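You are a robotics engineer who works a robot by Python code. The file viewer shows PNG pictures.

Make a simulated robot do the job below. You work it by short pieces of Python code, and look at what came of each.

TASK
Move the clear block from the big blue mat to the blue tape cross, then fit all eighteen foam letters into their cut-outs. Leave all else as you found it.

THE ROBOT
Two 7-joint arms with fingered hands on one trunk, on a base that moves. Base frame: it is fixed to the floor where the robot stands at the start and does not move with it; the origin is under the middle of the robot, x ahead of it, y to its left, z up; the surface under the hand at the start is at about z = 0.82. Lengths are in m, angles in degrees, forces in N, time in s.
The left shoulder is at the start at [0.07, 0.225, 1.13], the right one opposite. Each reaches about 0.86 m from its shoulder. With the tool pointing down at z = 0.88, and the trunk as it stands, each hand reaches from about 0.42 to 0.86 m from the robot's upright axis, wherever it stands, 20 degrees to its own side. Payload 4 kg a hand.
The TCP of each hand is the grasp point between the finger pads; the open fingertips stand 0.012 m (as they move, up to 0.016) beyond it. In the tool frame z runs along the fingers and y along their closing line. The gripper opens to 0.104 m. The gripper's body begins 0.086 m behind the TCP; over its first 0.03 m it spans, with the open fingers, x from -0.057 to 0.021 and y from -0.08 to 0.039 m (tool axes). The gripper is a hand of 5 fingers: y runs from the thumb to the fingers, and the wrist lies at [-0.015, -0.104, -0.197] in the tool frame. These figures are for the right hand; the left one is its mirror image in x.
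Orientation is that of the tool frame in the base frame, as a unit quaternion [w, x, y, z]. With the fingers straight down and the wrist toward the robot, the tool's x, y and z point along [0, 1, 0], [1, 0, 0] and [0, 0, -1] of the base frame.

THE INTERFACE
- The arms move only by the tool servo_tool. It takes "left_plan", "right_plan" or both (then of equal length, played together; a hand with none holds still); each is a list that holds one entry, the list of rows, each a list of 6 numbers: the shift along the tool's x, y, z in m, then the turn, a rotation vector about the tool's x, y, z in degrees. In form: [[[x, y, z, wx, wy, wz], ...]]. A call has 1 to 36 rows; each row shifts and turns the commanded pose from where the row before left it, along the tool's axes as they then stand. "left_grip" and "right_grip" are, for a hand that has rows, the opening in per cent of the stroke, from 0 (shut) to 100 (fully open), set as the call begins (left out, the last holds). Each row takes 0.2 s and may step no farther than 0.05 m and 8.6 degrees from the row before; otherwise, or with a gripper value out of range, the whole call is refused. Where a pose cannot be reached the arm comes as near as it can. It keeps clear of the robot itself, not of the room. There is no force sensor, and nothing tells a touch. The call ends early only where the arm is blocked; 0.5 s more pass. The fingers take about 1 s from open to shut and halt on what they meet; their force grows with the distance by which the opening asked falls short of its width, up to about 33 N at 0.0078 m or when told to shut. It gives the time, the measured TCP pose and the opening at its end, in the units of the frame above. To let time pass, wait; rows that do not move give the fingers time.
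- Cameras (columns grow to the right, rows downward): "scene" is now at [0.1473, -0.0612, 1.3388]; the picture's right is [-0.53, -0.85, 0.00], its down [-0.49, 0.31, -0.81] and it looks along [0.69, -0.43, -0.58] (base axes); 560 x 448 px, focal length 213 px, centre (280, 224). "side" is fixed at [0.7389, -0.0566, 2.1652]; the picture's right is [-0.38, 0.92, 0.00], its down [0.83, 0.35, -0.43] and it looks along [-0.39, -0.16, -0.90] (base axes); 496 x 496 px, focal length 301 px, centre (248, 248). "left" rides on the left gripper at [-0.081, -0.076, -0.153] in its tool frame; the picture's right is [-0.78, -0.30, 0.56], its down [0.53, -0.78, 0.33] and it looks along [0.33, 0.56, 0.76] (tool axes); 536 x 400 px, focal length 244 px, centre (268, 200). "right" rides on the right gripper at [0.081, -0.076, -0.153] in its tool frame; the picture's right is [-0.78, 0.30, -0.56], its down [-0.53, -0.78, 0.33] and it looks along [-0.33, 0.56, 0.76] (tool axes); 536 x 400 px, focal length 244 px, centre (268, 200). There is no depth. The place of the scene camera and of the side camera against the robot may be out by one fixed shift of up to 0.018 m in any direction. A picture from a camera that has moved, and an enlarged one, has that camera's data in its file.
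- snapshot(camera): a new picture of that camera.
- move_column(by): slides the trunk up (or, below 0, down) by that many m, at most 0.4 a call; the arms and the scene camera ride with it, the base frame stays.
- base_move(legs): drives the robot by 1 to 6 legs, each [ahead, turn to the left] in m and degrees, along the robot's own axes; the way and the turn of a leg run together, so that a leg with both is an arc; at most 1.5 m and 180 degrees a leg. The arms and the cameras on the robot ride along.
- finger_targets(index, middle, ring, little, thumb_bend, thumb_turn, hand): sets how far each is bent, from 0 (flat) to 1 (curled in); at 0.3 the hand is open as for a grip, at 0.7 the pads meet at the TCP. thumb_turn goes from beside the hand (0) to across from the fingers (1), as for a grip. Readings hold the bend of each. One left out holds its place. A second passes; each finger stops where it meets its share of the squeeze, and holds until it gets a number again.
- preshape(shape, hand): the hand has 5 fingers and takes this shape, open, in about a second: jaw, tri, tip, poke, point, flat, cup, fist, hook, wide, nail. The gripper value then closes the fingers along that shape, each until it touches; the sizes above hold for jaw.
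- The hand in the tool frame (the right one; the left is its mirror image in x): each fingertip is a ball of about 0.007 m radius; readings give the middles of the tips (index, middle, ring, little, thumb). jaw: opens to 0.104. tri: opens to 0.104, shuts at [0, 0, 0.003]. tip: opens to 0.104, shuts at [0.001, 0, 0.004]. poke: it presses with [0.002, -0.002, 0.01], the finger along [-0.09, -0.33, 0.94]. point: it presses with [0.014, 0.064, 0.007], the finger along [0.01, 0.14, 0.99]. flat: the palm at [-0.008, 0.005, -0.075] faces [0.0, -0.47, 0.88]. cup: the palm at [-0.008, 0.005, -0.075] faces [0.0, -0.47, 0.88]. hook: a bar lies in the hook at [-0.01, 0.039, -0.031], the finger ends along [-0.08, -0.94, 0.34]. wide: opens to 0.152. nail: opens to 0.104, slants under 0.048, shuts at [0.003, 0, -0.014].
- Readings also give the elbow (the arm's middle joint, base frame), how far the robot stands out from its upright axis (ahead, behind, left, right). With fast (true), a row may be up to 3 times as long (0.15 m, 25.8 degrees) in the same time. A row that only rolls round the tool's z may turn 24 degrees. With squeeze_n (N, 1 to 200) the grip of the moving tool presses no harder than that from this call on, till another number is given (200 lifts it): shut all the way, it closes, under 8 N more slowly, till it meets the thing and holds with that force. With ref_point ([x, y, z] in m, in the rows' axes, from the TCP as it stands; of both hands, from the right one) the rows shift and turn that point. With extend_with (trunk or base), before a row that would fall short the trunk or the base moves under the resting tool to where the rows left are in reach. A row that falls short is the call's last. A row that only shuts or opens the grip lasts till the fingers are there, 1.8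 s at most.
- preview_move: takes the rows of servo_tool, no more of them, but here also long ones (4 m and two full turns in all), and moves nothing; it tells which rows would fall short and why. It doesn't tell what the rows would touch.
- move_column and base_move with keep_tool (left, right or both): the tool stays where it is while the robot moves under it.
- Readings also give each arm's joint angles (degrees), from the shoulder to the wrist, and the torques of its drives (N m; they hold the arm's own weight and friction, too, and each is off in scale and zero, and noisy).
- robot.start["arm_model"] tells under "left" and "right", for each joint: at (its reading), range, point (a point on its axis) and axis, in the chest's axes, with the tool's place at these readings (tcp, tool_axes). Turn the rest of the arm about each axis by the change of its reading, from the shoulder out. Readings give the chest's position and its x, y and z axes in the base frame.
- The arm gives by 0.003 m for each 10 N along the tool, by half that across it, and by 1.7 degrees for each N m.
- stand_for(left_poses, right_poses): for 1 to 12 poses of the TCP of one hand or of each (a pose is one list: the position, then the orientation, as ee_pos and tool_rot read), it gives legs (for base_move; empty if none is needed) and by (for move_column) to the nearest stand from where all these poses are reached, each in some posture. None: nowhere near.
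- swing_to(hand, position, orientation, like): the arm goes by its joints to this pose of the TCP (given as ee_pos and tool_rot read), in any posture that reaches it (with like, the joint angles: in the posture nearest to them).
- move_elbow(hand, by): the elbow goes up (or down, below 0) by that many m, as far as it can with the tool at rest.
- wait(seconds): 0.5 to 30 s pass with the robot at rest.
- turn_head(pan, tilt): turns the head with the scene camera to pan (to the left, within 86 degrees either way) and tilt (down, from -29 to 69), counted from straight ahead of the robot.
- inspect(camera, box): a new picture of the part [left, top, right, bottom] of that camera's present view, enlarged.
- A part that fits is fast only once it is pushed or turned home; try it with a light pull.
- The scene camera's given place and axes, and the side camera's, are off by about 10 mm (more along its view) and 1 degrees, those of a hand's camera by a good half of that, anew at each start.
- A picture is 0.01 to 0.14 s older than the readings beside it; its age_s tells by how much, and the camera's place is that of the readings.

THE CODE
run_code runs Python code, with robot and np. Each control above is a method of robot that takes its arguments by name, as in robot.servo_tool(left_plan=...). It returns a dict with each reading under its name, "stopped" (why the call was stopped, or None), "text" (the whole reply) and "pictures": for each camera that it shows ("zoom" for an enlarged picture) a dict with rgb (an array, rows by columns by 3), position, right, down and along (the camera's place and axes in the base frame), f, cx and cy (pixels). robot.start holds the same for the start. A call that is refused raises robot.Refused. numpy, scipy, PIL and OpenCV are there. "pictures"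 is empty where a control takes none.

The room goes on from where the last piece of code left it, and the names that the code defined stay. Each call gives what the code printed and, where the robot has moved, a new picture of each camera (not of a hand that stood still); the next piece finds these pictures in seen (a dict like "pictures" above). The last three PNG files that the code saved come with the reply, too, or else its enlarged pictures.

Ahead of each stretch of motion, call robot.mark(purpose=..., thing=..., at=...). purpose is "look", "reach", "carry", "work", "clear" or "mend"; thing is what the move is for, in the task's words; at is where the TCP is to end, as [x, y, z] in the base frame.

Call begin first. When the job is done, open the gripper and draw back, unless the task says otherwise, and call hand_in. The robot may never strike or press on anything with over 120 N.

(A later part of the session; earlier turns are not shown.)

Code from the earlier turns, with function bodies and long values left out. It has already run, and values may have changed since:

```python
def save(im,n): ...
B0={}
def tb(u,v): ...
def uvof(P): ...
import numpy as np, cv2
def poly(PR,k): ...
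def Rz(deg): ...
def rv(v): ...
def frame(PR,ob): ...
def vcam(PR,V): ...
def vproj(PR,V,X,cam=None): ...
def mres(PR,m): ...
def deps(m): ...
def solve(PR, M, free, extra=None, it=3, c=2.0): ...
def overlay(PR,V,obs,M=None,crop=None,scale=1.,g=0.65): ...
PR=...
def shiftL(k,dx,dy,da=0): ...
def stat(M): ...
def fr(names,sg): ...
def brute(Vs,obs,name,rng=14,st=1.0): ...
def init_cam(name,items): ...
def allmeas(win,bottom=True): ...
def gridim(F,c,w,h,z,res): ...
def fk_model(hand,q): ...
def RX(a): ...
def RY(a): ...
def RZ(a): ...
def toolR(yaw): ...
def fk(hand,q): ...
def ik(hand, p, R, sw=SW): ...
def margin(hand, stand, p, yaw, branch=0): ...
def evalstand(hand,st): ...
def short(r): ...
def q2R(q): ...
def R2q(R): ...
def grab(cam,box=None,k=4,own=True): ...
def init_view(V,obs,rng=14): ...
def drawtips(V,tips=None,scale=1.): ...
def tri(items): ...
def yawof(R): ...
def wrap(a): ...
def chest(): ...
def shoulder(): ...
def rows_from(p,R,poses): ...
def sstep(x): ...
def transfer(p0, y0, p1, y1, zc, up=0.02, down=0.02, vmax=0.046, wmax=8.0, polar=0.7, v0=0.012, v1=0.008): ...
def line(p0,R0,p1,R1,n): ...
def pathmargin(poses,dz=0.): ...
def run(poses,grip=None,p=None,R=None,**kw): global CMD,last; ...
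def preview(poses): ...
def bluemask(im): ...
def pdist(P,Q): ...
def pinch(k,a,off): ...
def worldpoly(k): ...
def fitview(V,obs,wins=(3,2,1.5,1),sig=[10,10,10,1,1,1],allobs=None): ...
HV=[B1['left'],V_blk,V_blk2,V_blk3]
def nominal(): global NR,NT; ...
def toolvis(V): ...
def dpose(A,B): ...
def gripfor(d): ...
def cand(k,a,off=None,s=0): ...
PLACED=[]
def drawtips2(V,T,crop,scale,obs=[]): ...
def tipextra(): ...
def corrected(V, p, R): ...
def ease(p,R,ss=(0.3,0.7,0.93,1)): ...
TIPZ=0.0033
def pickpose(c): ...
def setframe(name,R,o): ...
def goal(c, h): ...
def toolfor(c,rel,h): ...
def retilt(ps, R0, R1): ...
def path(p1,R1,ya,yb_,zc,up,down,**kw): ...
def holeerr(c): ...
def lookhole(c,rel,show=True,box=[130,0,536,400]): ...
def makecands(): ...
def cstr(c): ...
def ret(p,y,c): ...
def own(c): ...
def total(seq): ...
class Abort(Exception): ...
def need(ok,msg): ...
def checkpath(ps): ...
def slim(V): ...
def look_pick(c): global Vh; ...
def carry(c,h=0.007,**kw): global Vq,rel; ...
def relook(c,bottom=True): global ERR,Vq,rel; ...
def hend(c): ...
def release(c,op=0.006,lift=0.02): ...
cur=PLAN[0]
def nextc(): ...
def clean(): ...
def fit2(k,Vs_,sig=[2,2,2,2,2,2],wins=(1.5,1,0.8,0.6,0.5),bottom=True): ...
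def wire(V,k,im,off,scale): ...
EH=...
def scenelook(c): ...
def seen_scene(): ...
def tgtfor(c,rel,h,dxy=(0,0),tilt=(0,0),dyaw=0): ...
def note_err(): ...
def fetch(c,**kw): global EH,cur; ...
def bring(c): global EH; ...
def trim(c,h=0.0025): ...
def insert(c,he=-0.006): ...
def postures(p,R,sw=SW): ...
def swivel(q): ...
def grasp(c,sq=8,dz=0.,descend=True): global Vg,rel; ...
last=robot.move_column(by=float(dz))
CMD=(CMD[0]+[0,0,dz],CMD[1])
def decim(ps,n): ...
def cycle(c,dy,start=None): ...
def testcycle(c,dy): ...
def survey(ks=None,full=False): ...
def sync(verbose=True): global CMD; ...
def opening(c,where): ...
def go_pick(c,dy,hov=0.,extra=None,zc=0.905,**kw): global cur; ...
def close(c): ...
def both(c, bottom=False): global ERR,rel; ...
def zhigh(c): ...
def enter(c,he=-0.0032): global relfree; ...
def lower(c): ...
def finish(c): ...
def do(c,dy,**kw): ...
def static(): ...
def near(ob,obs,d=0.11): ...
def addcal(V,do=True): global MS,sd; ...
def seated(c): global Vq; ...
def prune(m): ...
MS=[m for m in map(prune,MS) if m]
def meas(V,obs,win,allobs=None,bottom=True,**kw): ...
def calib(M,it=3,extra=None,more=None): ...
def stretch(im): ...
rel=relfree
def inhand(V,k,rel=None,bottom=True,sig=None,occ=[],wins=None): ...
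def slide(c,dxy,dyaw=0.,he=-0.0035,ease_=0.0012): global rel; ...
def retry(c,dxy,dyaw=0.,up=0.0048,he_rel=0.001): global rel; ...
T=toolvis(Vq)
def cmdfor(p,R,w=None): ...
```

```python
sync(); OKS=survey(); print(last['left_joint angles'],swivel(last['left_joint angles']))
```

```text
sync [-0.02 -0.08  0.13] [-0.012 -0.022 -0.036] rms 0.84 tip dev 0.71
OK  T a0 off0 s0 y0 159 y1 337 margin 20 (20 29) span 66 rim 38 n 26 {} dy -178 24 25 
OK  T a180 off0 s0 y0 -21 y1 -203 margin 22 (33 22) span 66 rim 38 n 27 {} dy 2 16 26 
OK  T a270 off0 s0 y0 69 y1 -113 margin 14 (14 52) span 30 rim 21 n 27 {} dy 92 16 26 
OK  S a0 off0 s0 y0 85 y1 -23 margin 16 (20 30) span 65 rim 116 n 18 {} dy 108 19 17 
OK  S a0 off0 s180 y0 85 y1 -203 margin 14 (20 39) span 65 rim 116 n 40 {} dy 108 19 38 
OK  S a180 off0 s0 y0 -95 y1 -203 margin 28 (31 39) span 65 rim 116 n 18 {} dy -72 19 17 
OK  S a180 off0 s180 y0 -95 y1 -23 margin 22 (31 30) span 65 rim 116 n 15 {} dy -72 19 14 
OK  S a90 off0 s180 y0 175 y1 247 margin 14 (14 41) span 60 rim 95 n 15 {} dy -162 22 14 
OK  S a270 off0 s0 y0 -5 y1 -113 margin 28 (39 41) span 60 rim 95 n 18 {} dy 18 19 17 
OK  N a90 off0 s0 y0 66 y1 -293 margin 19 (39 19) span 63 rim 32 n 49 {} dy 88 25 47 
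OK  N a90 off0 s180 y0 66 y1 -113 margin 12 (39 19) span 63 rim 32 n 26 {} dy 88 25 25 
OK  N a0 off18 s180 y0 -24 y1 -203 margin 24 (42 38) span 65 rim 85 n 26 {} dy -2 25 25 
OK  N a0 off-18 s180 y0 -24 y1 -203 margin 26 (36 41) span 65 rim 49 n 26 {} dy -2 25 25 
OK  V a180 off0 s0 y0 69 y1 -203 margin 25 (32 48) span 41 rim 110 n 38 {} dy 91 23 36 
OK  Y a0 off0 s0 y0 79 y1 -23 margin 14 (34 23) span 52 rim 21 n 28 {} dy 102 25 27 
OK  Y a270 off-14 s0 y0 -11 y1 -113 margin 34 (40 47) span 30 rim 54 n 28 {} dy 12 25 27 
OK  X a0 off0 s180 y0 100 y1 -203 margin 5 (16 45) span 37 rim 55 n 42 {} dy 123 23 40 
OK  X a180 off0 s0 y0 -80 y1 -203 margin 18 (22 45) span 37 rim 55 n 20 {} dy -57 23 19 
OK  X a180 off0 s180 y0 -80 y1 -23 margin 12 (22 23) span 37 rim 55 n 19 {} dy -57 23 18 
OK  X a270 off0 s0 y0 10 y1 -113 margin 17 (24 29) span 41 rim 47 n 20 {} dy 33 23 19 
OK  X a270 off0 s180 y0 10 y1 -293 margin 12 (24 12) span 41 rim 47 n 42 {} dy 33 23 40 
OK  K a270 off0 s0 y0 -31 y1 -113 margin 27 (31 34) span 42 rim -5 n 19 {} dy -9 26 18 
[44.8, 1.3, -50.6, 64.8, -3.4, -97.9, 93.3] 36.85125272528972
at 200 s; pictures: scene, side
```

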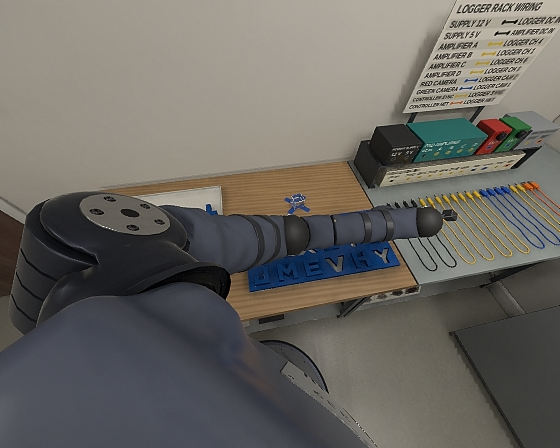

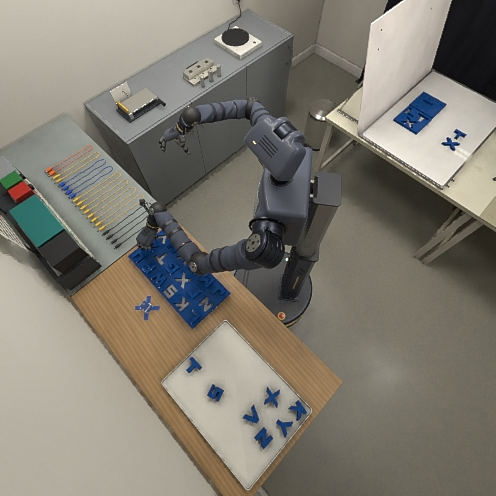

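```python
do(cand('V',180),91)
```

```text
V a180 off0 s0 y0 69 y1 -203 margin 25 (32 48) span 41 rim 110 n 38 {}
  opening tray +23 mm, room 3.8
path rows 24 margin 16 wall gap 0.10 | every row is in reach
t=205.2 rows=24 stopped=None err mm [-1.2 -0.1  0.1] deg [ 0.    0.   -0.02] w=49.2 q [-46.5, 36.2, 54.4, 85.6, 20.3, -89.9, 102.6] chest z 1.2795
hover view n=427 med|r|=0.26px 0.073mm out=0.00 own [ 0.24 -1.32 -0.99  0.07  0.07 -0.06] | letter n=139 med|r|=0.29px 0.068mm out=0.01 tool-cmd [-1.33  0.7  -0.04] [ 0.07  0.16 -0.01]
  cal h 25.437 th 21.28 clr 0.846 dep 11.28 zmat 836.94 ztray 824.58 mat [ 405.95 -549.35 -113.14] left [ 0.63  0.04  3.97 -0.02  0.12  0.13]
  at grasp, tool axes [ 1.47  0.18 -0.05]
t=206.7 rows=1 stopped=None err mm [-1.1 -0.4  0.6] deg [ 0.    0.   -0.02] w=21.6 q [-46.6, 36.2, 54.4, 85.7, 20.3, -89.9, 102.7] chest z 1.2795
tips [-0.0004  0.02    0.0039] [-0.0003 -0.0185  0.0047] span 38.5 of 41.1
grasp: tool-wanted [-1.11  0.51  0.41] [0.14 0.25 0.05] | letter n=204 med|r|=0.22px 0.054mm out=0.00 moved [ 0.04  3.23 -0.46  0.54  0.02 -1.59] tip depth 4.2 4.7
path rows 36 margin 24 wall gap 0.14 | every row is in reach
t=214.4 rows=36 stopped=None err mm [ 0.4 -1.7  0.3] deg [0.29 0.31 0.15] w=12.8 q [39.2, 29.3, -50.3, 86.4, 83.5, -90.5, -83.9] chest z 1.28
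  view n=1005 med|r|=0.21px 0.052mm out=0.01 | letter n=206 med|r|=0.13px 0.032mm out=0.01 sd [0.07 0.04 0.12 0.09 0.14 0.05] slip [ 0.7   0.09 -0.26] [1.37 4.71 1.54]
  ERR xy [3.1  0.77] z 12.09 yaw -1.38 tilt [ 1.31 -4.52] gap -3.03 tool-cmd [ 0.05 -0.83 -0.21] [0.21 0.12 0.19] tips [0.0, 0.0199, 0.0047] [-0.0001, -0.011, 0.0038]
t=215.5 rows=3 stopped=None err mm [-0.2 -0.3 -0.1] deg [-0.06 -0.19 -0.12] w=12.8 q [40.2, 27.3, -51.2, 81.6, 84.1, -92.4, -82.7] chest z 1.28
  view n=821 med|r|=0.21px 0.049mm out=0.00 | letter n=209 med|r|=0.18px 0.043mm out=0.00 sd [0.09 0.04 0.17 0.09 0.16 0.06] slip [0.09 0.03 0.31] [-0.69  0.23  0.17]
  ERR xy [0.9  0.67] z 2.40 yaw -0.12 tilt [-0.4  -0.29] gap -0.31 tool-cmd [ 0.38 -1.56  0.02] [-0.04 -0.2   0.07] tips [0.0, 0.0199, 0.0047] [-0.0001, -0.011, 0.0038]
  last correction [-0.    0.54  0.08] [-0.05 -0.12  0.13]
t=216.7 rows=4 stopped=None err mm [-0.7 -0.9 -0.6] deg [-0.01 -0.07 -0.25] w=12.8 q [39.8, 27.0, -51.4, 81.0, 83.7, -91.9, -83.3] chest z 1.28
  view n=774 med|r|=0.23px 0.051mm out=0.01 | letter n=144 med|r|=0.19px 0.046mm out=0.00 sd [0.12 0.06 0.23 0.21 0.23 0.07] slip [-0.15 -0.12 -0.27] [ 0.01 -0.23  0.07]
  ERR xy [ 0.31 -0.5 ] z -3.26 yaw -0.22 tilt [-0.43 -0.09] gap 0.22 tool-cmd [-0.63 -1.24 -0.4 ] [-0.01 -0.06 -0.08] tips [0.0, 0.0199, 0.0047] [-0.0001, -0.011, 0.0038]
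  highest corner -3.06
t=217.4 rows=2 stopped=None err mm [-0.9 -2.6  0.1] deg [-0.01 -0.07 -0.16] w=12.8 q [39.7, 26.9, -51.5, 80.5, 83.6, -91.7, -83.7] chest z 1.28
  opening mat +19 mm, room 3.1
t=219.5 rows=5 stopped=None err mm [-0.2 -1.4  0.3] deg [-0.11 -0.14 -0.16] w=47.0 q [40.6, 27.7, -50.7, 83.1, 84.5, -93.2, -81.3] chest z 1.28
SEATED? V n=160 med|r|=0.18px 0.047mm out=0.01 xy [-0.71  0.34] z -10.55 yaw -0.42 tilt [0.34 0.27] sd [0.19 0.07 0.39 0.38 0.32 0.1 ] | view n=852 med|r|=0.19px 0.045mm out=0.00
at 219 s; pictures: scene, left, side, b.png, a.png, c.png
```

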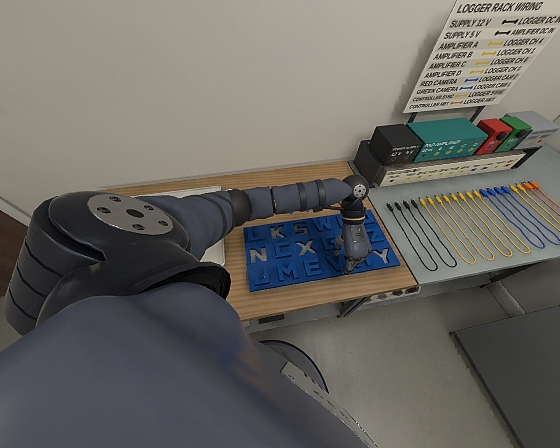

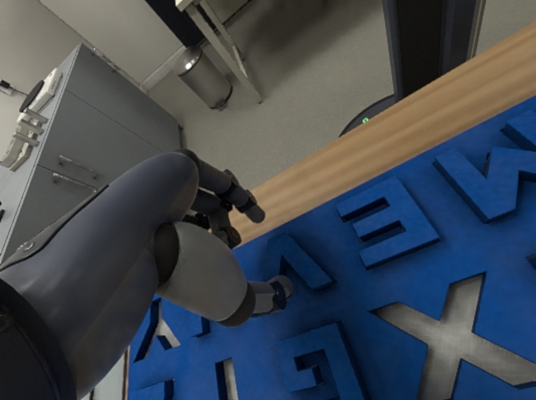

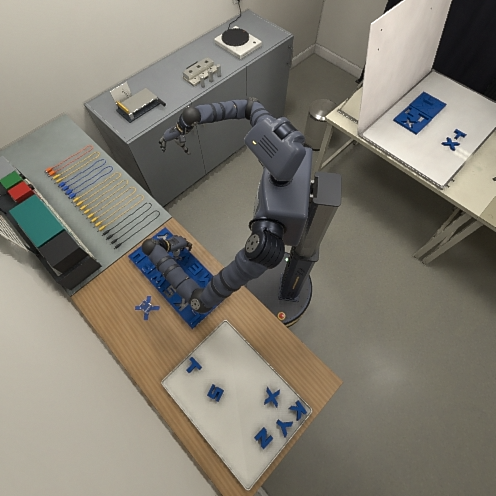

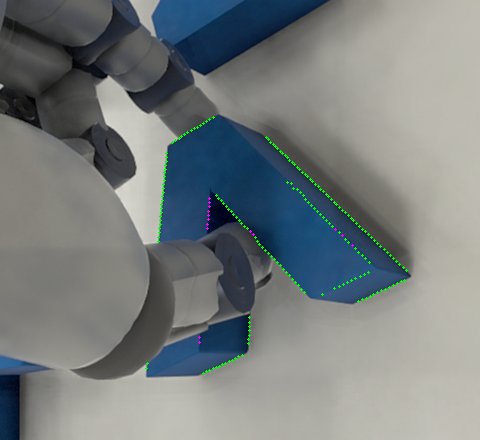

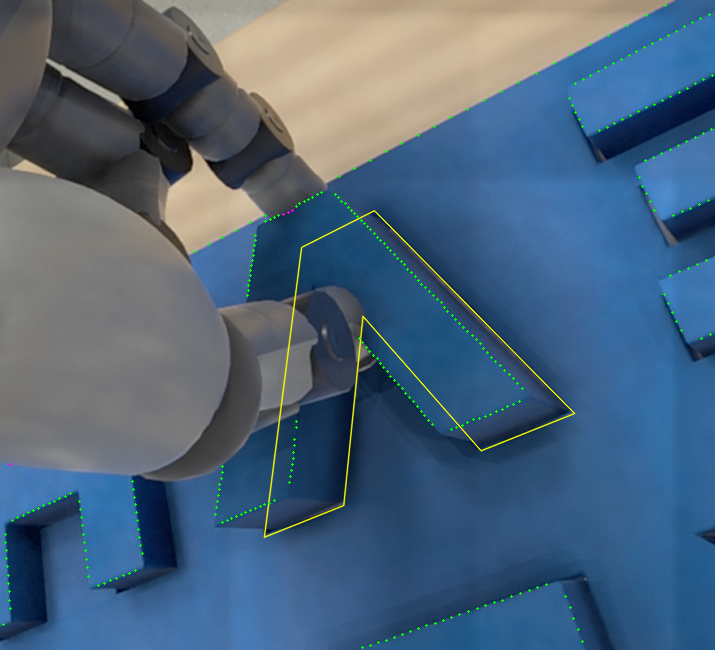

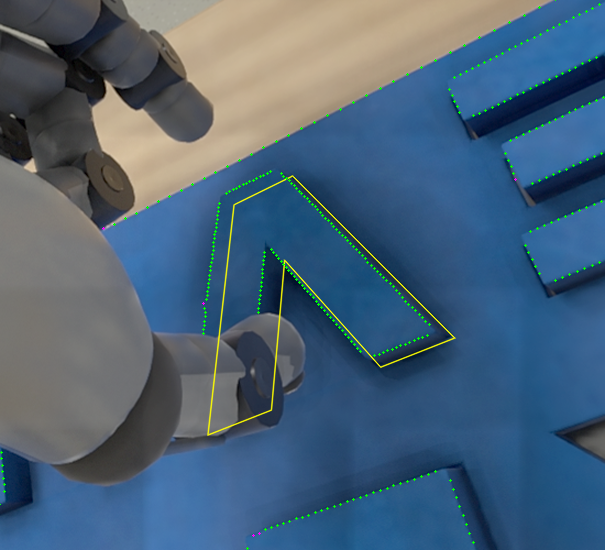

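```python
sync(); OKS=survey(); print(last['left_joint angles'],swivel(last['left_joint angles']))
```

```text
sync [-0.06 -1.13  0.06] [0.019 0.023 0.108] rms 0.90 tip dev 1.23
OK  T a0 off0 s0 y0 159 y1 337 margin 20 (20 29) span 66 rim 38 n 26 {} dy -1 14 25 
OK  T a180 off0 s0 y0 -21 y1 -203 margin 22 (33 22) span 66 rim 38 n 27 {} dy 179 24 26 
OK  S a180 off0 s0 y0 -95 y1 -203 margin 28 (31 39) span 65 rim 116 n 18 {} dy 105 17 17 
OK  S a180 off0 s180 y0 -95 y1 -23 margin 22 (31 30) span 65 rim 116 n 15 {} dy 105 17 14 
OK  S a90 off0 s180 y0 175 y1 247 margin 14 (14 41) span 60 rim 95 n 15 {} dy 15 17 14 
OK  S a270 off0 s0 y0 -5 y1 -113 margin 28 (39 41) span 60 rim 95 n 18 {} dy 195 26 17 
OK  N a0 off18 s180 y0 -24 y1 -203 margin 24 (42 38) span 65 rim 85 n 26 {} dy 175 24 25 
OK  N a0 off-18 s180 y0 -24 y1 -203 margin 26 (36 41) span 65 rim 49 n 26 {} dy 175 24 25 
OK  Y a270 off-14 s0 y0 -11 y1 -113 margin 34 (40 47) span 30 rim 54 n 28 {} dy 189 26 27 
OK  X a180 off0 s0 y0 -80 y1 -203 margin 18 (22 45) span 37 rim 55 n 20 {} dy 120 20 19 
OK  X a180 off0 s180 y0 -80 y1 -23 margin 12 (22 23) span 37 rim 55 n 19 {} dy 120 20 18 
OK  X a270 off0 s0 y0 10 y1 -113 margin 17 (24 29) span 41 rim 47 n 20 {} dy 210 28 19 
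OK  X a270 off0 s180 y0 10 y1 -293 margin 12 (24 12) span 41 rim 47 n 42 {} dy 210 28 40 
OK  K a270 off0 s0 y0 -31 y1 -113 margin 27 (31 34) span 42 rim -5 n 19 {} dy 168 23 18 
[40.6, 27.7, -50.7, 83.1, 84.5, -93.2, -81.3] 53.45220073239073
at 219 s; pictures: scene, side
```

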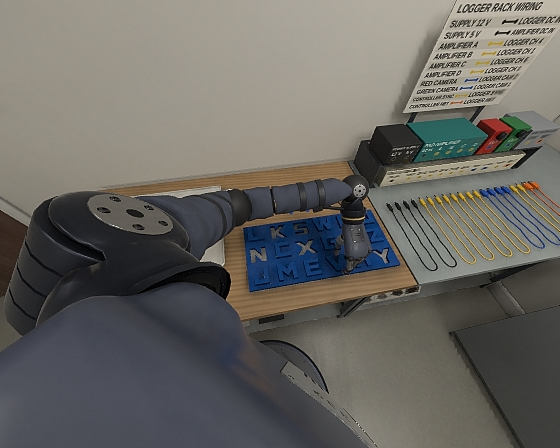

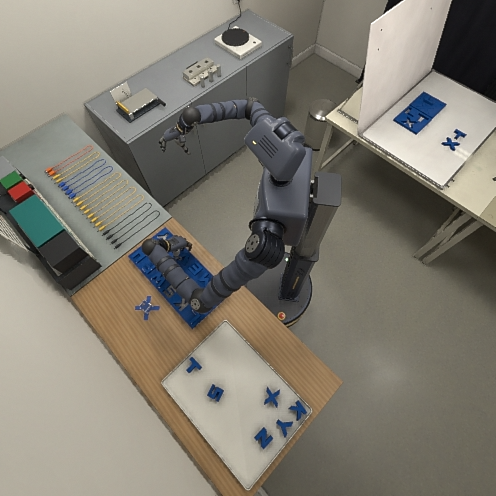

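```python
def bring(c):
    global EH,rel,Vq
    sync(False); p1,R1=toolfor(c,rel,0.012)
    ps=path(p1,R1,c['y0'],c['y1'],0.905,0.022,0.015,vmax=0.048,wmax=8.4); checkpath(ps)
    robot.mark(purpose='carry',thing='foam letter '+c['k'],at=toolfor(c,rel,-0.007)[0].tolist())
    need(run(ps),'stopped'); sync(False); relook(c); addcal(Vq,False); HV.append(Vq); EH=[]; note_err()
def audit(show=True):
    st=[o for o in static() if o[0]!='L']; Vs_=[]
    for cam,box in (('scene',[235,195,410,300]),('side',[120,215,240,335])):
        V=grab(cam,box,6); M=fitview(V,st,wins=(2,1.5,1),sig=[2,2,2,.15,.15,.15]); Vs_.append(V); print(cam,stat(M),PR[V['own']].round(2))
    for k in PLACED:
        setframe('f'+k,*frame(PR,('P',k))); ms,sd=fit2(k,Vs_,sig=[3,3,3,3,3,3],wins=(2,1.5,1,0.8),bottom=False); e=holeerr(dict(k=k,s=180 if abs(PR['q'+k][2])>90 else 0))
        print(k,[len(m['e']) for m in ms],'z %.2f'%e['z'],'tilt',e['tilt'],'xy',e['xy'],'yaw',e['yaw'],'sd z %.2f'%sd[2])
    if show: save(overlay(PR,Vs_[0],[],scale=1.2),'a.png')
    return Vs_
c=cand('T',0); t,_,_,_=testcycle(c,-1); need(t.startswith('every row'),t)
go_pick(c,-1); AUD=audit()
```

```text
T a0 off0 s0 y0 159 y1 337 margin 20 (20 29) span 66 rim 38 n 26 {}
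  opening tray +11 mm, room 4.7
path rows 15 margin 20 wall gap 0.05 | every row is in reach
t=222.9 rows=15 stopped=None err mm [-0.9  1.9 -1.3] deg [-0.04  0.25 -0.03] w=59.6 q [17.2, 70.5, -35.0, 55.9, 101.7, -98.5, -151.1] chest z 1.2798
hover view n=619 med|r|=0.21px 0.061mm out=0.01 own [ 0.35  0.72 -0.64  0.11  0.08 -0.04] | letter n=165 med|r|=0.27px 0.066mm out=0.01 tool-cmd [-0.63  1.2  -0.5 ] [ 0.15  0.29 -0.14]
  cal h 25.435 th 21.28 clr 0.841 dep 11.27 zmat 836.95 ztray 824.58 mat [ 406.04 -549.3  -113.14] left [ 0.6   0.06  4.02 -0.02  0.13  0.13]
scene n=3318 med|r|=0.12px 0.064mm out=0.00 [-0.55  0.33 -0.48 -0.01 -0.    0.  ]
side n=2358 med|r|=0.09px 0.067mm out=0.00 [-1.51  0.71 -0.15 -0.03 -0.05  0.02]
G [280, 198] z -11.33 tilt [-0.13  0.25] xy [ 0.37 -0.33] yaw -0.07 sd z 0.12
H [238, 198] z -11.57 tilt [-0.48  0.26] xy [-0.46 -0.41] yaw -0.1 sd z 0.19
F [214, 148] z -11.25 tilt [-0.16  0.23] xy [ 0.16 -0.24] yaw 0.3 sd z 0.13
C [188, 161] z -11.53 tilt [-0.   0.3] xy [0.44 0.61] yaw 0.1 sd z 0.11
W [263, 284] z -11.42 tilt [-0.64  0.3 ] xy [-0.31 -0.87] yaw 0.05 sd z 0.15
U [242, 228] z -11.61 tilt [-0.75  0.18] xy [-0.19 -0.27] yaw -0.14 sd z 0.14
M [219, 226] z -11.22 tilt [-0.44 -0.08] xy [0.21 0.23] yaw -0.01 sd z 0.14
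E [278, 179] z -11.06 tilt [-0.17  0.22] xy [-0.68 -0.69] yaw -0.06 sd z 0.11
L [146, 149] z -11.61 tilt [-0.9   0.77] xy [-0.13 -0.66] yaw -0.35 sd z 0.14
J [145, 154] z -11.47 tilt [-0.75 -0.1 ] xy [0.22 0.04] yaw -0.0 sd z 0.16
Z [194, 165] z -11.32 tilt [ 0.53 -0.11] xy [0.51 0.03] yaw -0.38 sd z 0.12
V [210, 184] z -11.33 tilt [-0.77  0.64] xy [-0.57 -0.47] yaw -0.51 sd z 0.20
at 223 s; pictures: scene, left, side, a.png
```

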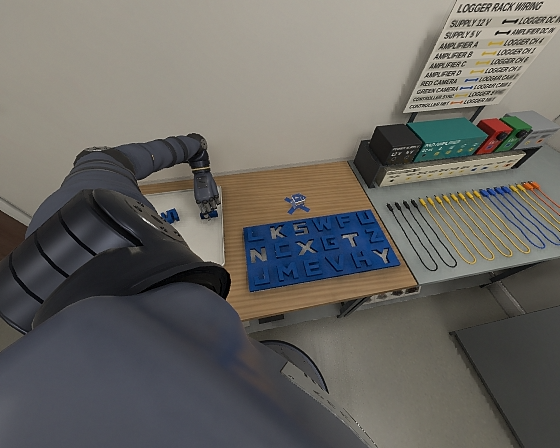

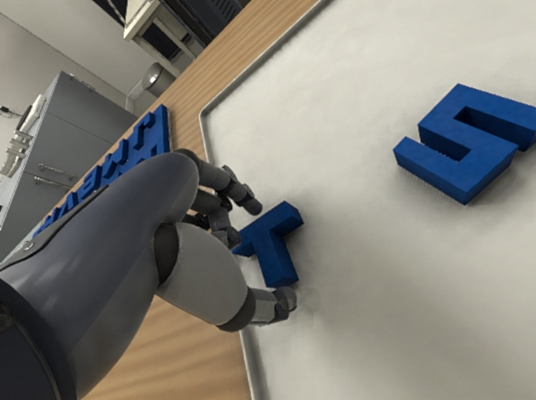

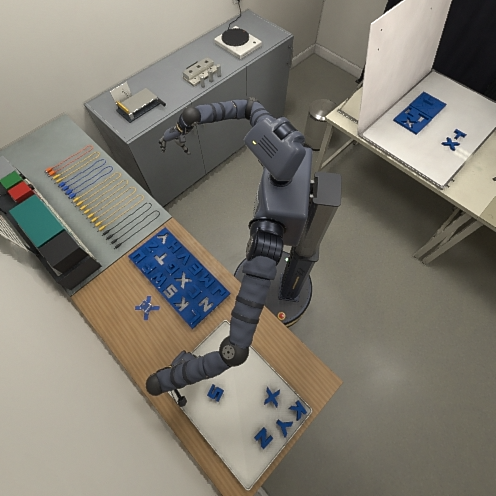

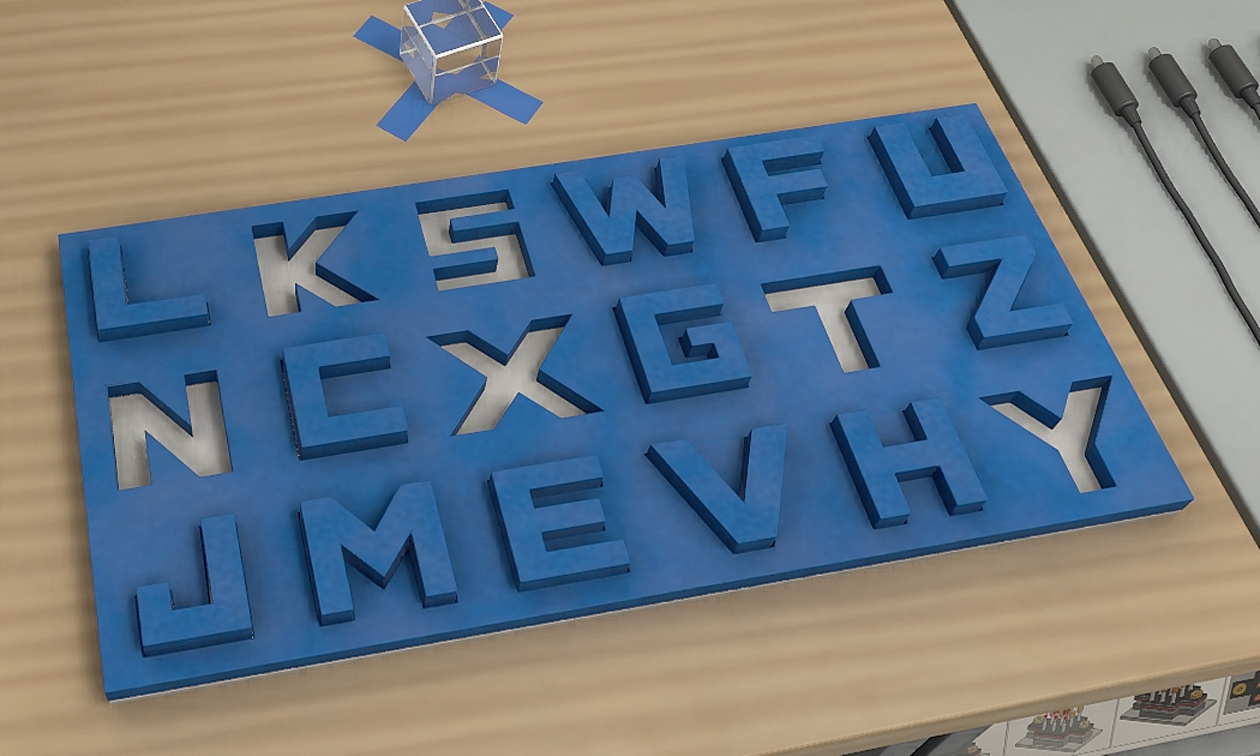

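```python
close(cur); bring(cur); finish(cur)
```

```text
at grasp, tool axes [-0.93  1.03  0.52]
t=224.2 rows=1 stopped=None err mm [-0.9  2.1 -0.8] deg [ 0.03  0.16 -0.03] w=46.9 q [17.1, 70.6, -34.9, 56.1, 101.8, -98.4, -151.0] chest z 1.2798
tips [-0.0004  0.0297  0.0038] [ 0.0001 -0.0322  0.0031] span 61.9 of 65.8
grasp: tool-wanted [-0.6   1.39  0.21] [ 0.14  0.13 -0.17] | letter n=226 med|r|=0.10px 0.026mm out=0.00 moved [-1.26  0.95  0.66 -0.85 -0.63  0.68] tip depth 4.6 5.0
path rows 25 margin 20 wall gap 0.05 | every row is in reach
t=229.7 rows=25 stopped=None err mm [-0.1  0.6 -0.1] deg [ 0.23  0.05 -0.26] w=0.0 q [32.3, 10.1, -46.2, 87.0, -9.0, -104.4, 88.5] chest z 1.2802
  view n=1087 med|r|=0.20px 0.057mm out=0.01 | letter n=22 med|r|=0.47px 0.116mm out=0.05 sd [0.63 0.31 0.81 1.56 1.33 0.92] slip [-0.42  1.57  0.4 ] [0.66 0.51 0.21]
  ERR xy [-0.04  0.98] z 10.83 yaw -0.53 tilt [-0.75  0.73] gap -0.41 tool-cmd [-0.16  0.46 -0.07] [ 0.25  0.02 -0.25] tips [-0.0025, 0.0037, 0.0034] [0.0013, -0.0055, 0.0035]
t=231.5 rows=3 stopped=None err mm [-0.6 -0.2 -0.7] deg [ 0.05 -0.07 -0.17] w=0.0 q [31.5, 9.9, -46.8, 86.4, -10.4, -103.1, 89.9] chest z 1.2802
  view n=1086 med|r|=0.19px 0.051mm out=0.01 | letter n=37 med|r|=0.09px 0.024mm out=0.00 sd [0.81 0.36 1.06 1.11 0.59 0.59] slip [ 0.13  1.15 -0.14] [ 5.25 -1.21  0.57]
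  ERR xy [ 0.98 -1.07] z 2.98 yaw -0.75 tilt [-5.09 -1.1 ] gap -0.70 tool-cmd [-0.78 -0.51  0.13] [ 0.08 -0.15 -0.15] tips [-0.002, 0.0028, 0.004] [0.0017, -0.0074, 0.004]
  last correction [-0.7   0.61 -0.03] [-0.98 -5.19  0.72]
t=232.8 rows=4 stopped=None err mm [ 0.4 -0.5  0.3] deg [-0.08  0.31  0.03] w=0.0 q [31.4, 8.8, -49.8, 84.1, -15.2, -103.7, 92.2] chest z 1.2802
  view n=1079 med|r|=0.21px 0.051mm out=0.00 | letter n=37 med|r|=0.53px 0.133mm out=0.03 sd [0.56 0.29 0.6  0.62 0.42 0.35] slip [ 1.25  1.11 -0.32] [ 2.25 -2.39 -0.38]
  ERR xy [-0.44  0.22] z -3.17 yaw 0.16 tilt [-2.38 -2.65] gap 0.38 tool-cmd [-0.39 -0.17 -0.43] [-0.09  0.14 -0.04] tips [-0.0019, 0.0037, 0.0039] [0.0019, -0.0062, 0.0031]
  highest corner -1.71
t=233.6 rows=2 stopped=None err mm [-0.7 -1.2  0.6] deg [-0.08  0.31  0.03] w=0.0 q [31.3, 8.7, -49.9, 83.8, -15.2, -103.4, 92.4] chest z 1.2802
  opening mat +8 mm, room 3.1
t=235.8 rows=5 stopped=None err mm [2.2 1.2 1.5] deg [-0.08  0.31  0.03] w=60.5 q [32.8, 9.7, -50.0, 86.8, -13.9, -106.5, 91.3] chest z 1.2805
SEATED? T n=34 med|r|=0.61px 0.165mm out=0.15 xy [0.54 1.62] z -10.39 yaw -0.55 tilt [1.4  0.67] sd [0.4  0.19 0.6  0.92 0.65 0.67] | view n=1019 med|r|=0.20px 0.057mm out=0.00
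Traceback (most recent call last):
  File "code77", line 1, in <module>
    close(cur); bring(cur); finish(cur)
                            ~~~~~~^^^^^
  File "code56", line 25, in seated
    need(abs(e['z']+11.2)<1.0 and np.abs(e['tilt']).max()<1.5 and len(m['e'])>80,'not seated')
    ~~~~^^^^^^^^^^^^^^^^^^^^^^^^^^^^^^^^^^^^^^^^^^^^^^^^^^^^^^^^^^^^^^^^^^^^^^^^^^^^^^^^^^^^^^
Abort: not seated
at 236 s; pictures: scene, left, side, b.png, a.png, c.png
```

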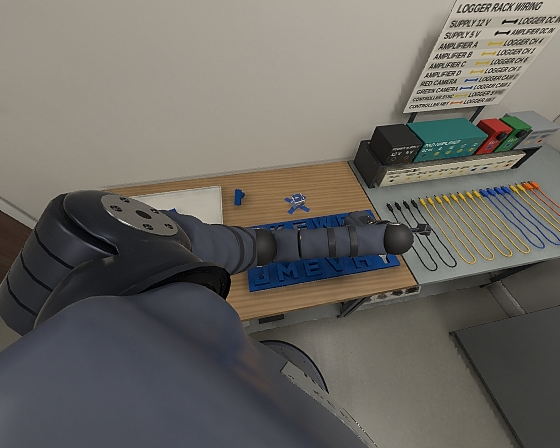

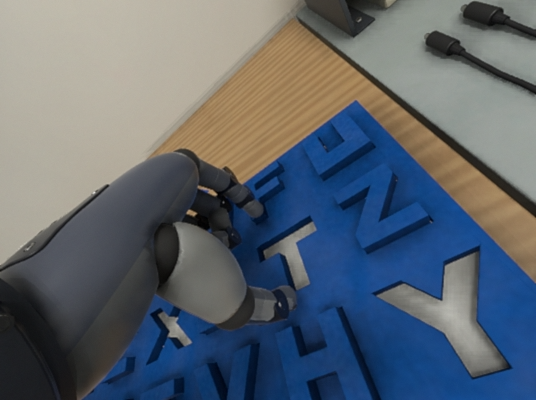

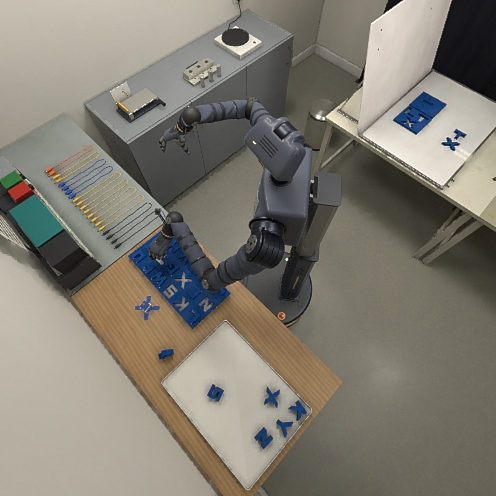

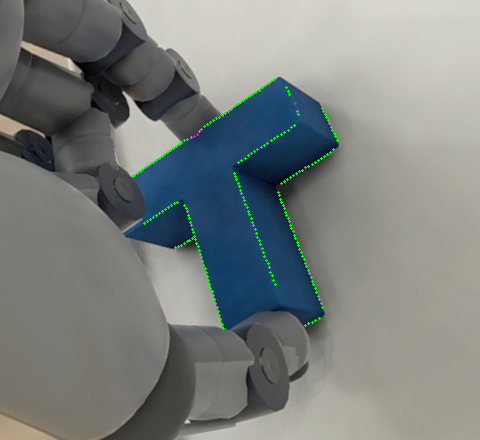

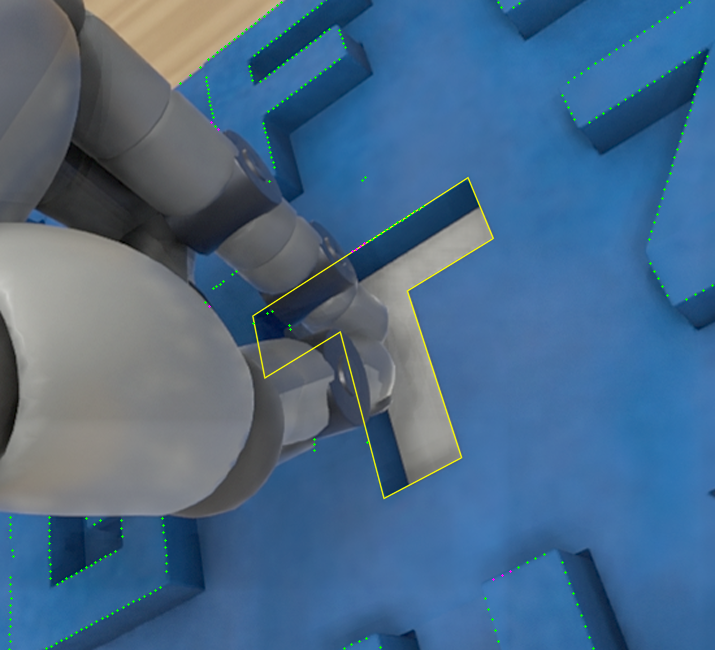

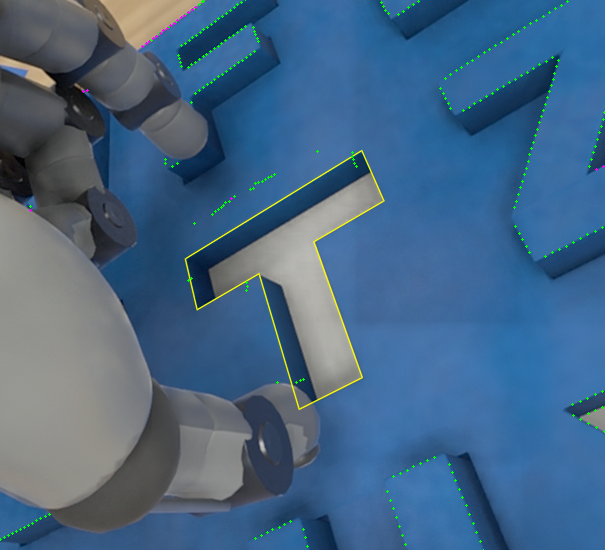

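```python
st=[o for o in static() if o[0]!='L' or o[1]!='T']
Vs=grab('scene',[195,165,410,300],6); M=fitview(Vs,[o for o in st if o[0]!='L'],wins=(2,1.5,1),sig=[1,1,1,.1,.1,.1]); print(stat(M),PR[Vs['own']])
Vd=grab('side',[125,230,320,440],6); M=fitview(Vd,st,wins=(2,1.5,1),sig=[2,2,2,.1,.1,.1]); print(stat(M),PR[Vd['own']])
a=overlay(PR,Vs,[],crop=[170,110,370,310],scale=3.5); b=overlay(PR,Vd,[],crop=[150,640,350,840],scale=3.5)
save(np.hstack([a,b]),'a.png')
```

```text
n=1539 med|r|=0.12px 0.067mm out=0.00 [-0.674   0.1849 -0.5474 -0.0212 -0.0105  0.0517]
n=2008 med|r|=0.11px 0.080mm out=0.00 [ 0.4347 -0.2329 -0.1147  0.0093  0.0176  0.0189]
at 236 s; pictures: a.png
```

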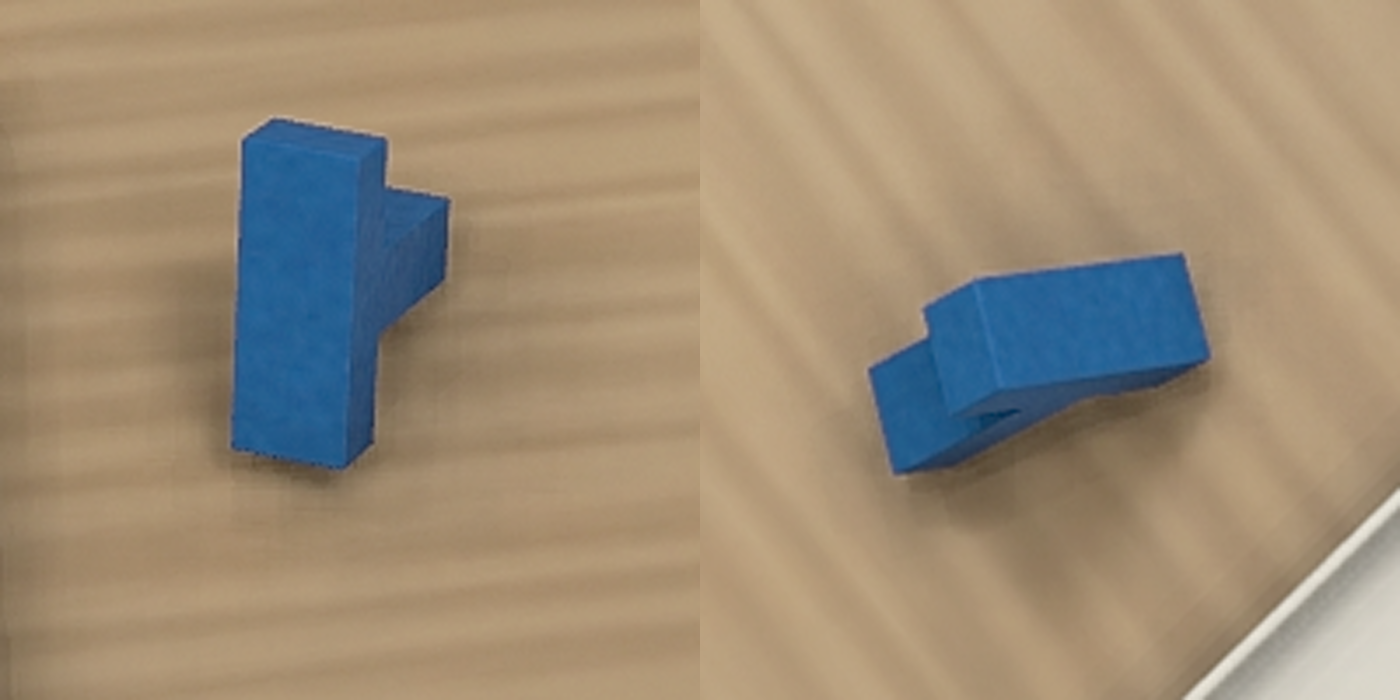

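```python
sc=lambda p:np.array(p)/3.5+[170,110]; sdp=lambda p:(np.array(p)-[700,0])/3.5+[150,640]
pairs={'A':((243,140),(1003,390)),'B':((360,156),(976,279)),'C':((346,468),(1183,254)),'D':((231,449),(1210,358)),'A2':((275,119),(949,415)),'B2':((386,138),(922,305)),'S':((450,200),(868,369))}
X={k:tri([(Vs,sc(a)),(Vd,sdp(b))]) for k,(a,b) in pairs.items()}
for k,v in X.items(): print(k,v,uvof(v))
P=poly(PR,'T'); w=P[:,0].max(); h=P[:,1].max(); b=PR['shT'][2]*1e-3; a_=PR['shT'][1]*1e-3; th=PR['th'][0]*1e-3
def kabsch(A,B):
    ca,cb=A.mean(0),B.mean(0); u,s,vt=np.linalg.svd((B-cb).T@(A-ca)); R=u@np.diag([1,1,np.linalg.det(u@vt)])@vt; return R,cb-R@ca
HY={}
for nm,sx,zl,zr in (('left face was up',1,0,-th),('left face was up*',-1,0,-th),('right face was up',1,-th,0),('right face was up*',-1,-th,0)):
    L=np.array([[sx*w,h,zl],[sx*w,h,zr],[-sx*w,h,zr],[-sx*w,h,zl],[sx*w,b,zl],[sx*w,b,zr],[sx*a_,-h,zr]])
    R,t=kabsch(L,np.array(list(X.values()))); e=np.abs(L@R.T+t-np.array(list(X.values()))).max(); print(nm,e)
    if e<0.003: HY[nm]=(R,t)
def patch(V,R,o,face,res=0.0004):
    if face=='bar': xs=np.arange(-w+0.002,w-0.002,res); zs=np.arange(-0.002,-th+0.002,-res); G=np.stack(np.broadcast_arrays(xs[None],h,zs[:,None]),-1)
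    uv=vproj(PR,V,G@R.T+o)-0.5; I=cv2.remap(V['rgb'].astype('f4'),uv[...,0].astype('f4'),uv[...,1].astype('f4'),cv2.INTER_CUBIC)
    g=np.log(I[...,1]+I[...,2]); g=cv2.GaussianBlur(g,(0,0),1.3)-cv2.GaussianBlur(g,(0,0),10); return (g-g.mean())/g.std()
R0,o0=frame(PR,('L','T'))
olds=[B0['scene'],B0['right']]+[m['V'] for m in MS if m['ob']==('L','T') and m['V']['cam']=='left' and ((vcam(PR,m['V'])[1]-o0)@R0)[1]>0.09]
po=[patch(V,R0,o0,'bar') for V in olds]; print(len(po),[round(float((po[0]*p).mean()),2) for p in po])
ims=po[:4]
for nm,(R,t) in HY.items():
    pn=[patch(V,R,t,'bar') for V in (Vs,Vd)]; ims+=pn; print(nm,[[round(float((p*q).mean()),2) for p in po] for q in pn])
save(cv2.resize(np.clip(np.vstack([np.pad(i,3) for i in ims])*50+128,0,255).astype('u1'),None,fx=2.5,fy=2.5),'a.png')
```

```text
A [ 0.7449 -0.4193  0.8782] [0.0937 0.8497]
B [ 0.729  -0.4341  0.8793] [0.1136 0.8409]
C [ 0.709  -0.4129  0.8276] [0.1019 0.8141]
D [ 0.7245 -0.3978  0.8277] [0.082  0.8224]
A2 [ 0.753  -0.4285  0.8715] [0.0991 0.8607]
B2 [ 0.7373 -0.443   0.8722] [0.1186 0.8519]
S [ 0.7522 -0.4585  0.834 ] [0.127  0.8718]
left face was up 0.021796223160560957
left face was up* 0.0007036188605560323
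right face was up 0.0007036188605560323
right face was up* 0.021796223160560957
code79:17: RuntimeWarning: divide by zero encountered in log
  g=np.log(I[...,1]+I[...,2]); g=cv2.GaussianBlur(g,(0,0),1.3)-cv2.GaussianBlur(g,(0,0),10); return (g-g.mean())/g.std()
code79:17: RuntimeWarning: invalid value encountered in log
  g=np.log(I[...,1]+I[...,2]); g=cv2.GaussianBlur(g,(0,0),1.3)-cv2.GaussianBlur(g,(0,0),10); return (g-g.mean())/g.std()
code79:17: RuntimeWarning: invalid value encountered in subtract
  g=np.log(I[...,1]+I[...,2]); g=cv2.GaussianBlur(g,(0,0),1.3)-cv2.GaussianBlur(g,(0,0),10); return (g-g.mean())/g.std()
5 [1.0, 0.74, nan, nan, nan]
left face was up* [[-0.01, -0.01, nan, nan, nan], [-0.04, -0.04, nan, nan, nan]]
right face was up [[0.44, 0.3, nan, nan, nan], [0.43, 0.3, nan, nan, nan]]
code79:24: RuntimeWarning: invalid value encountered in cast
  save(cv2.resize(np.clip(np.vstack([np.pad(i,3) for i in ims])*50+128,0,255).astype('u1'),None,fx=2.5,fy=2.5),'a.png')
at 236 s; pictures: a.png
```

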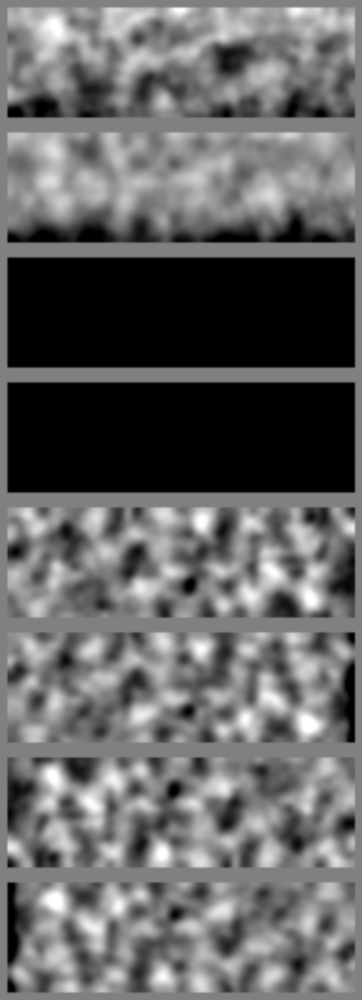

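```python
RT,oT=HY['right face was up']; ZT=PR['zmat'][0]*1e-3-0.0164
VT=np.vstack([np.column_stack([P,z+0*P[:,0]]) for z in (0,-th)])@RT.T+oT; print('lowest',np.sort(VT[:,2])[:4]-ZT,'top',VT[:,2].max(),RT)
nrm=RT[:,2].copy(); nrm[2]=0; nrm/=np.linalg.norm(nrm); yT=np.degrees(np.arctan2(-nrm[1],-nrm[0]))
gT=oT+RT@[0.019,0.0183,-th/2]; ppT=gT+[0,0,TIPZ]+toolR(yT)@[0,0.001,0]; print(yT,ppT,uvof(ppT))
sync(False); y=yawof(CMD[1])
ps=path(ppT,toolR(yT),y,yT,0.93,0.012,0.035,vmax=0.048,wmax=8.4,v0=0.018,v1=0.004); checkpath(ps)
# the laying-down that follows
piv=VT[np.argsort(VT[:,2])[:4]]; piv=piv[np.argsort(piv@nrm)[:2]].mean(0); piv[2]=ZT
def laydown(p,R,piv,shift,ang=48,n=9):
    ax=np.cross([0,0,1],-nrm); out=[]
    for s,hz in zip(np.r_[0,sstep(np.arange(1,n+1)/n),1],np.r_[0.005,np.full(n-1,0.007),0.004,0.0003]):
        Q=rv(ax*ang*s); out.append((piv+shift*s+[0,0,hz]+Q@(p-piv),Q@R))
    return out
shiftT=np.r_[tb(0.068,-0.015),0]; pl=laydown(ppT,toolR(yT),piv,shiftT); print(uvof(piv),uvof(piv+shiftT),pl[-1][0])
print(preview(decim(ps,20)+pl)[:200])
robot.mark(purpose='mend',thing='foam letter T',at=ppT.tolist())
need(run(ps,grip=gripfor(0.0353+0.016)),'stopped')
V=grab('left',[130,0,536,400],3); M=fitview(V,static(),wins=(2.5,2,1.5,1),sig=[1,1,1,.12,.12,.12]); print(stat(M) if M else None,dpose(toolvis(V),CMD))
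setframe2=lambda name,R,o: PR.__setitem__(name,np.r_[o*1e3,(lambda w:np.r_[w[:2],(lambda Q:np.degrees(np.arctan2(Q[1,0],Q[0,0])))(rv(w).T@R)])((lambda ax:np.degrees(ax/np.linalg.norm(ax)*np.arccos(R[2,2])))(np.cross([0,0,1],R[:,2])))])
setframe2('fT',RT,oT); q=vproj(PR,V,gT).astype(int)
save(wire(V,'T',overlay(PR,V,[],crop=[q[0]-200,q[1]-200,q[0]+300,q[1]+220],scale=1.6),q-200,1.6),'a.png'); Vh=V
```

```text
lowest [-0.0004 -0.0004 -0.0003 -0.0002] top 0.8789956298052835 [[ 0.3431 -0.5911 -0.73  ]
 [-0.3626  0.6335 -0.6835]
 [ 0.8665  0.4992  0.003 ]]
43.11626270825227 [ 0.7384 -0.4269  0.8692] [0.1033 0.8466]
path rows 14 margin 21 wall gap 0.09 | every row is in reach
[0.0959 0.8535] [0.1639 0.8385] [ 0.7266 -0.4567  0.8605]
every row is in reach
left fingertips at the last pose, as now bent (base frame): [[0.742, -0.443, 0.831], [0.745, -0.429, 0.895], [0.737, -0.414, 0.903], [0.731, -0.403, 0.909], [0.707, -0.476, 0.887
t=239.1 rows=14 stopped=None err mm [ 0.5 -0.8 -0.5] deg [-0.06  0.15 -0.04] w=37.2 q [20.9, 12.4, 28.3, 84.3, -37.7, -104.0, 77.7] chest z 1.2806
n=19 med|r|=0.10px 0.064mm out=0.00 (array([0.42, 0.02, 0.07]), array([-0.04,  0.14, -0.03]))
at 239 s; pictures: scene, left, side, a.png
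```

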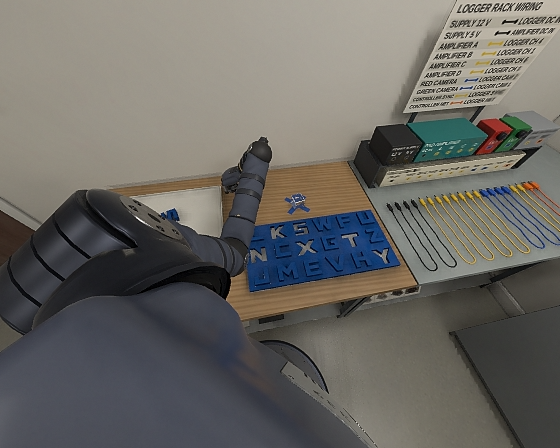

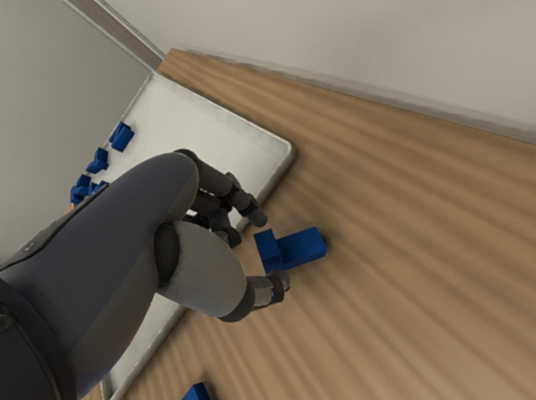

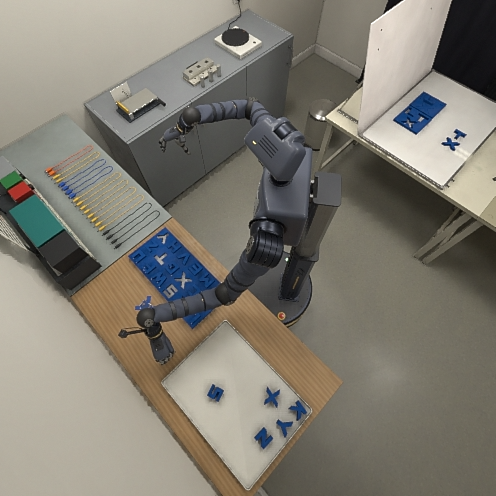

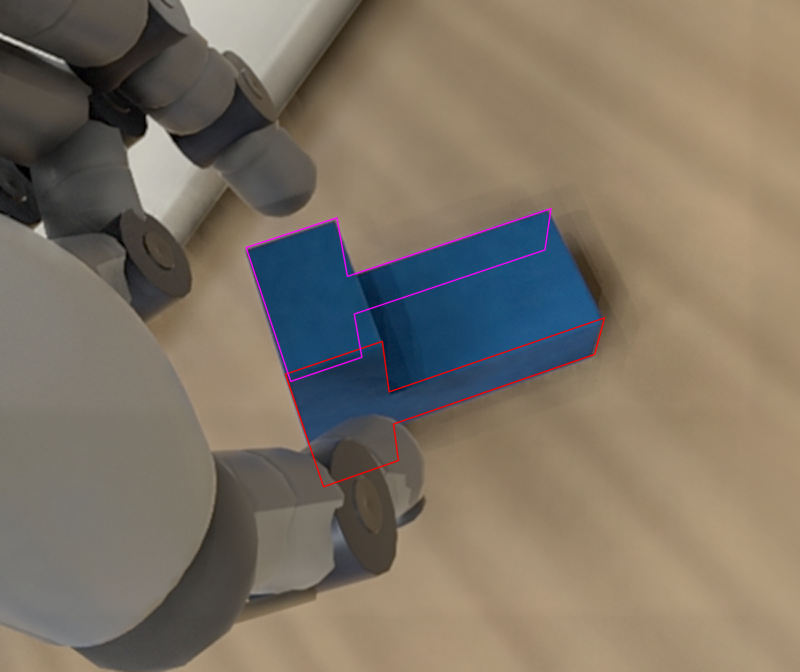

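```python
robot.mark(purpose='mend',thing='foam letter T',at=pl[-1][0].tolist())
need(run([CMD],grip=0,squeeze_n=8),'stopped'); tp=np.array(last['left_fingertips']); print(tp[0],tp[4])
need(0.028<tp[0,1]-tp[4,1]<0.037,'grip')
sync(False); pl=laydown(CMD[0],CMD[1],piv,shiftT); t=preview(pl); print(t); need(t.startswith('every row'),t)
need(run(pl),'stopped'); tp=np.array(last['left_fingertips']); print(tp[0],tp[4])
V=grab('left',[130,60,450,400],3); Tt=toolvis(V); Rrel,orel=toolR(yT).T@RT,toolR(yT).T@(oT-ppT)
setframe2('fT',Tt[1]@Rrel,Tt[0]+Tt[1]@orel); q=vproj(PR,V,Tt[0]).astype(int)
save(wire(V,'T',overlay(PR,V,[],crop=[q[0]-200,q[1]-200,q[0]+300,q[1]+220],scale=1.6),q-200,1.6),'a.png')
Vd=grab('side',[125,310,207,392],6); save(overlay(PR,Vd,[],scale=1.5),'b.png')
```

```text
t=240.8 rows=1 stopped=None err mm [ 0.2 -0.9 -0.3] deg [ 0.05  0.11 -0.04] w=17.1 q [20.9, 12.4, 28.2, 84.4, -37.7, -104.0, 77.7] chest z 1.2806
[-0.0005  0.0145  0.0042] [-0.0001 -0.0166  0.0029]
every row is in reach
left fingertips at the last pose, as now bent (base frame): [[0.733, -0.453, 0.847], [0.748, -0.426, 0.899], [0.74, -0.411, 0.907], [0.734, -0.401, 0.911], [0.717, -0.466, 0.871]]
t=243.4 rows=11 stopped=None err mm [ 0.5 -0.1  0.3] deg [ 0.3  -0.07 -0.18] w=17.1 q [30.7, 16.4, 55.9, 73.2, -7.4, -108.6, 62.0] chest z 1.2806
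[0.0005 0.0142 0.0043] [-0.0001 -0.0166  0.0029]
at 243 s; pictures: scene, left, side, a.png, b.png
```

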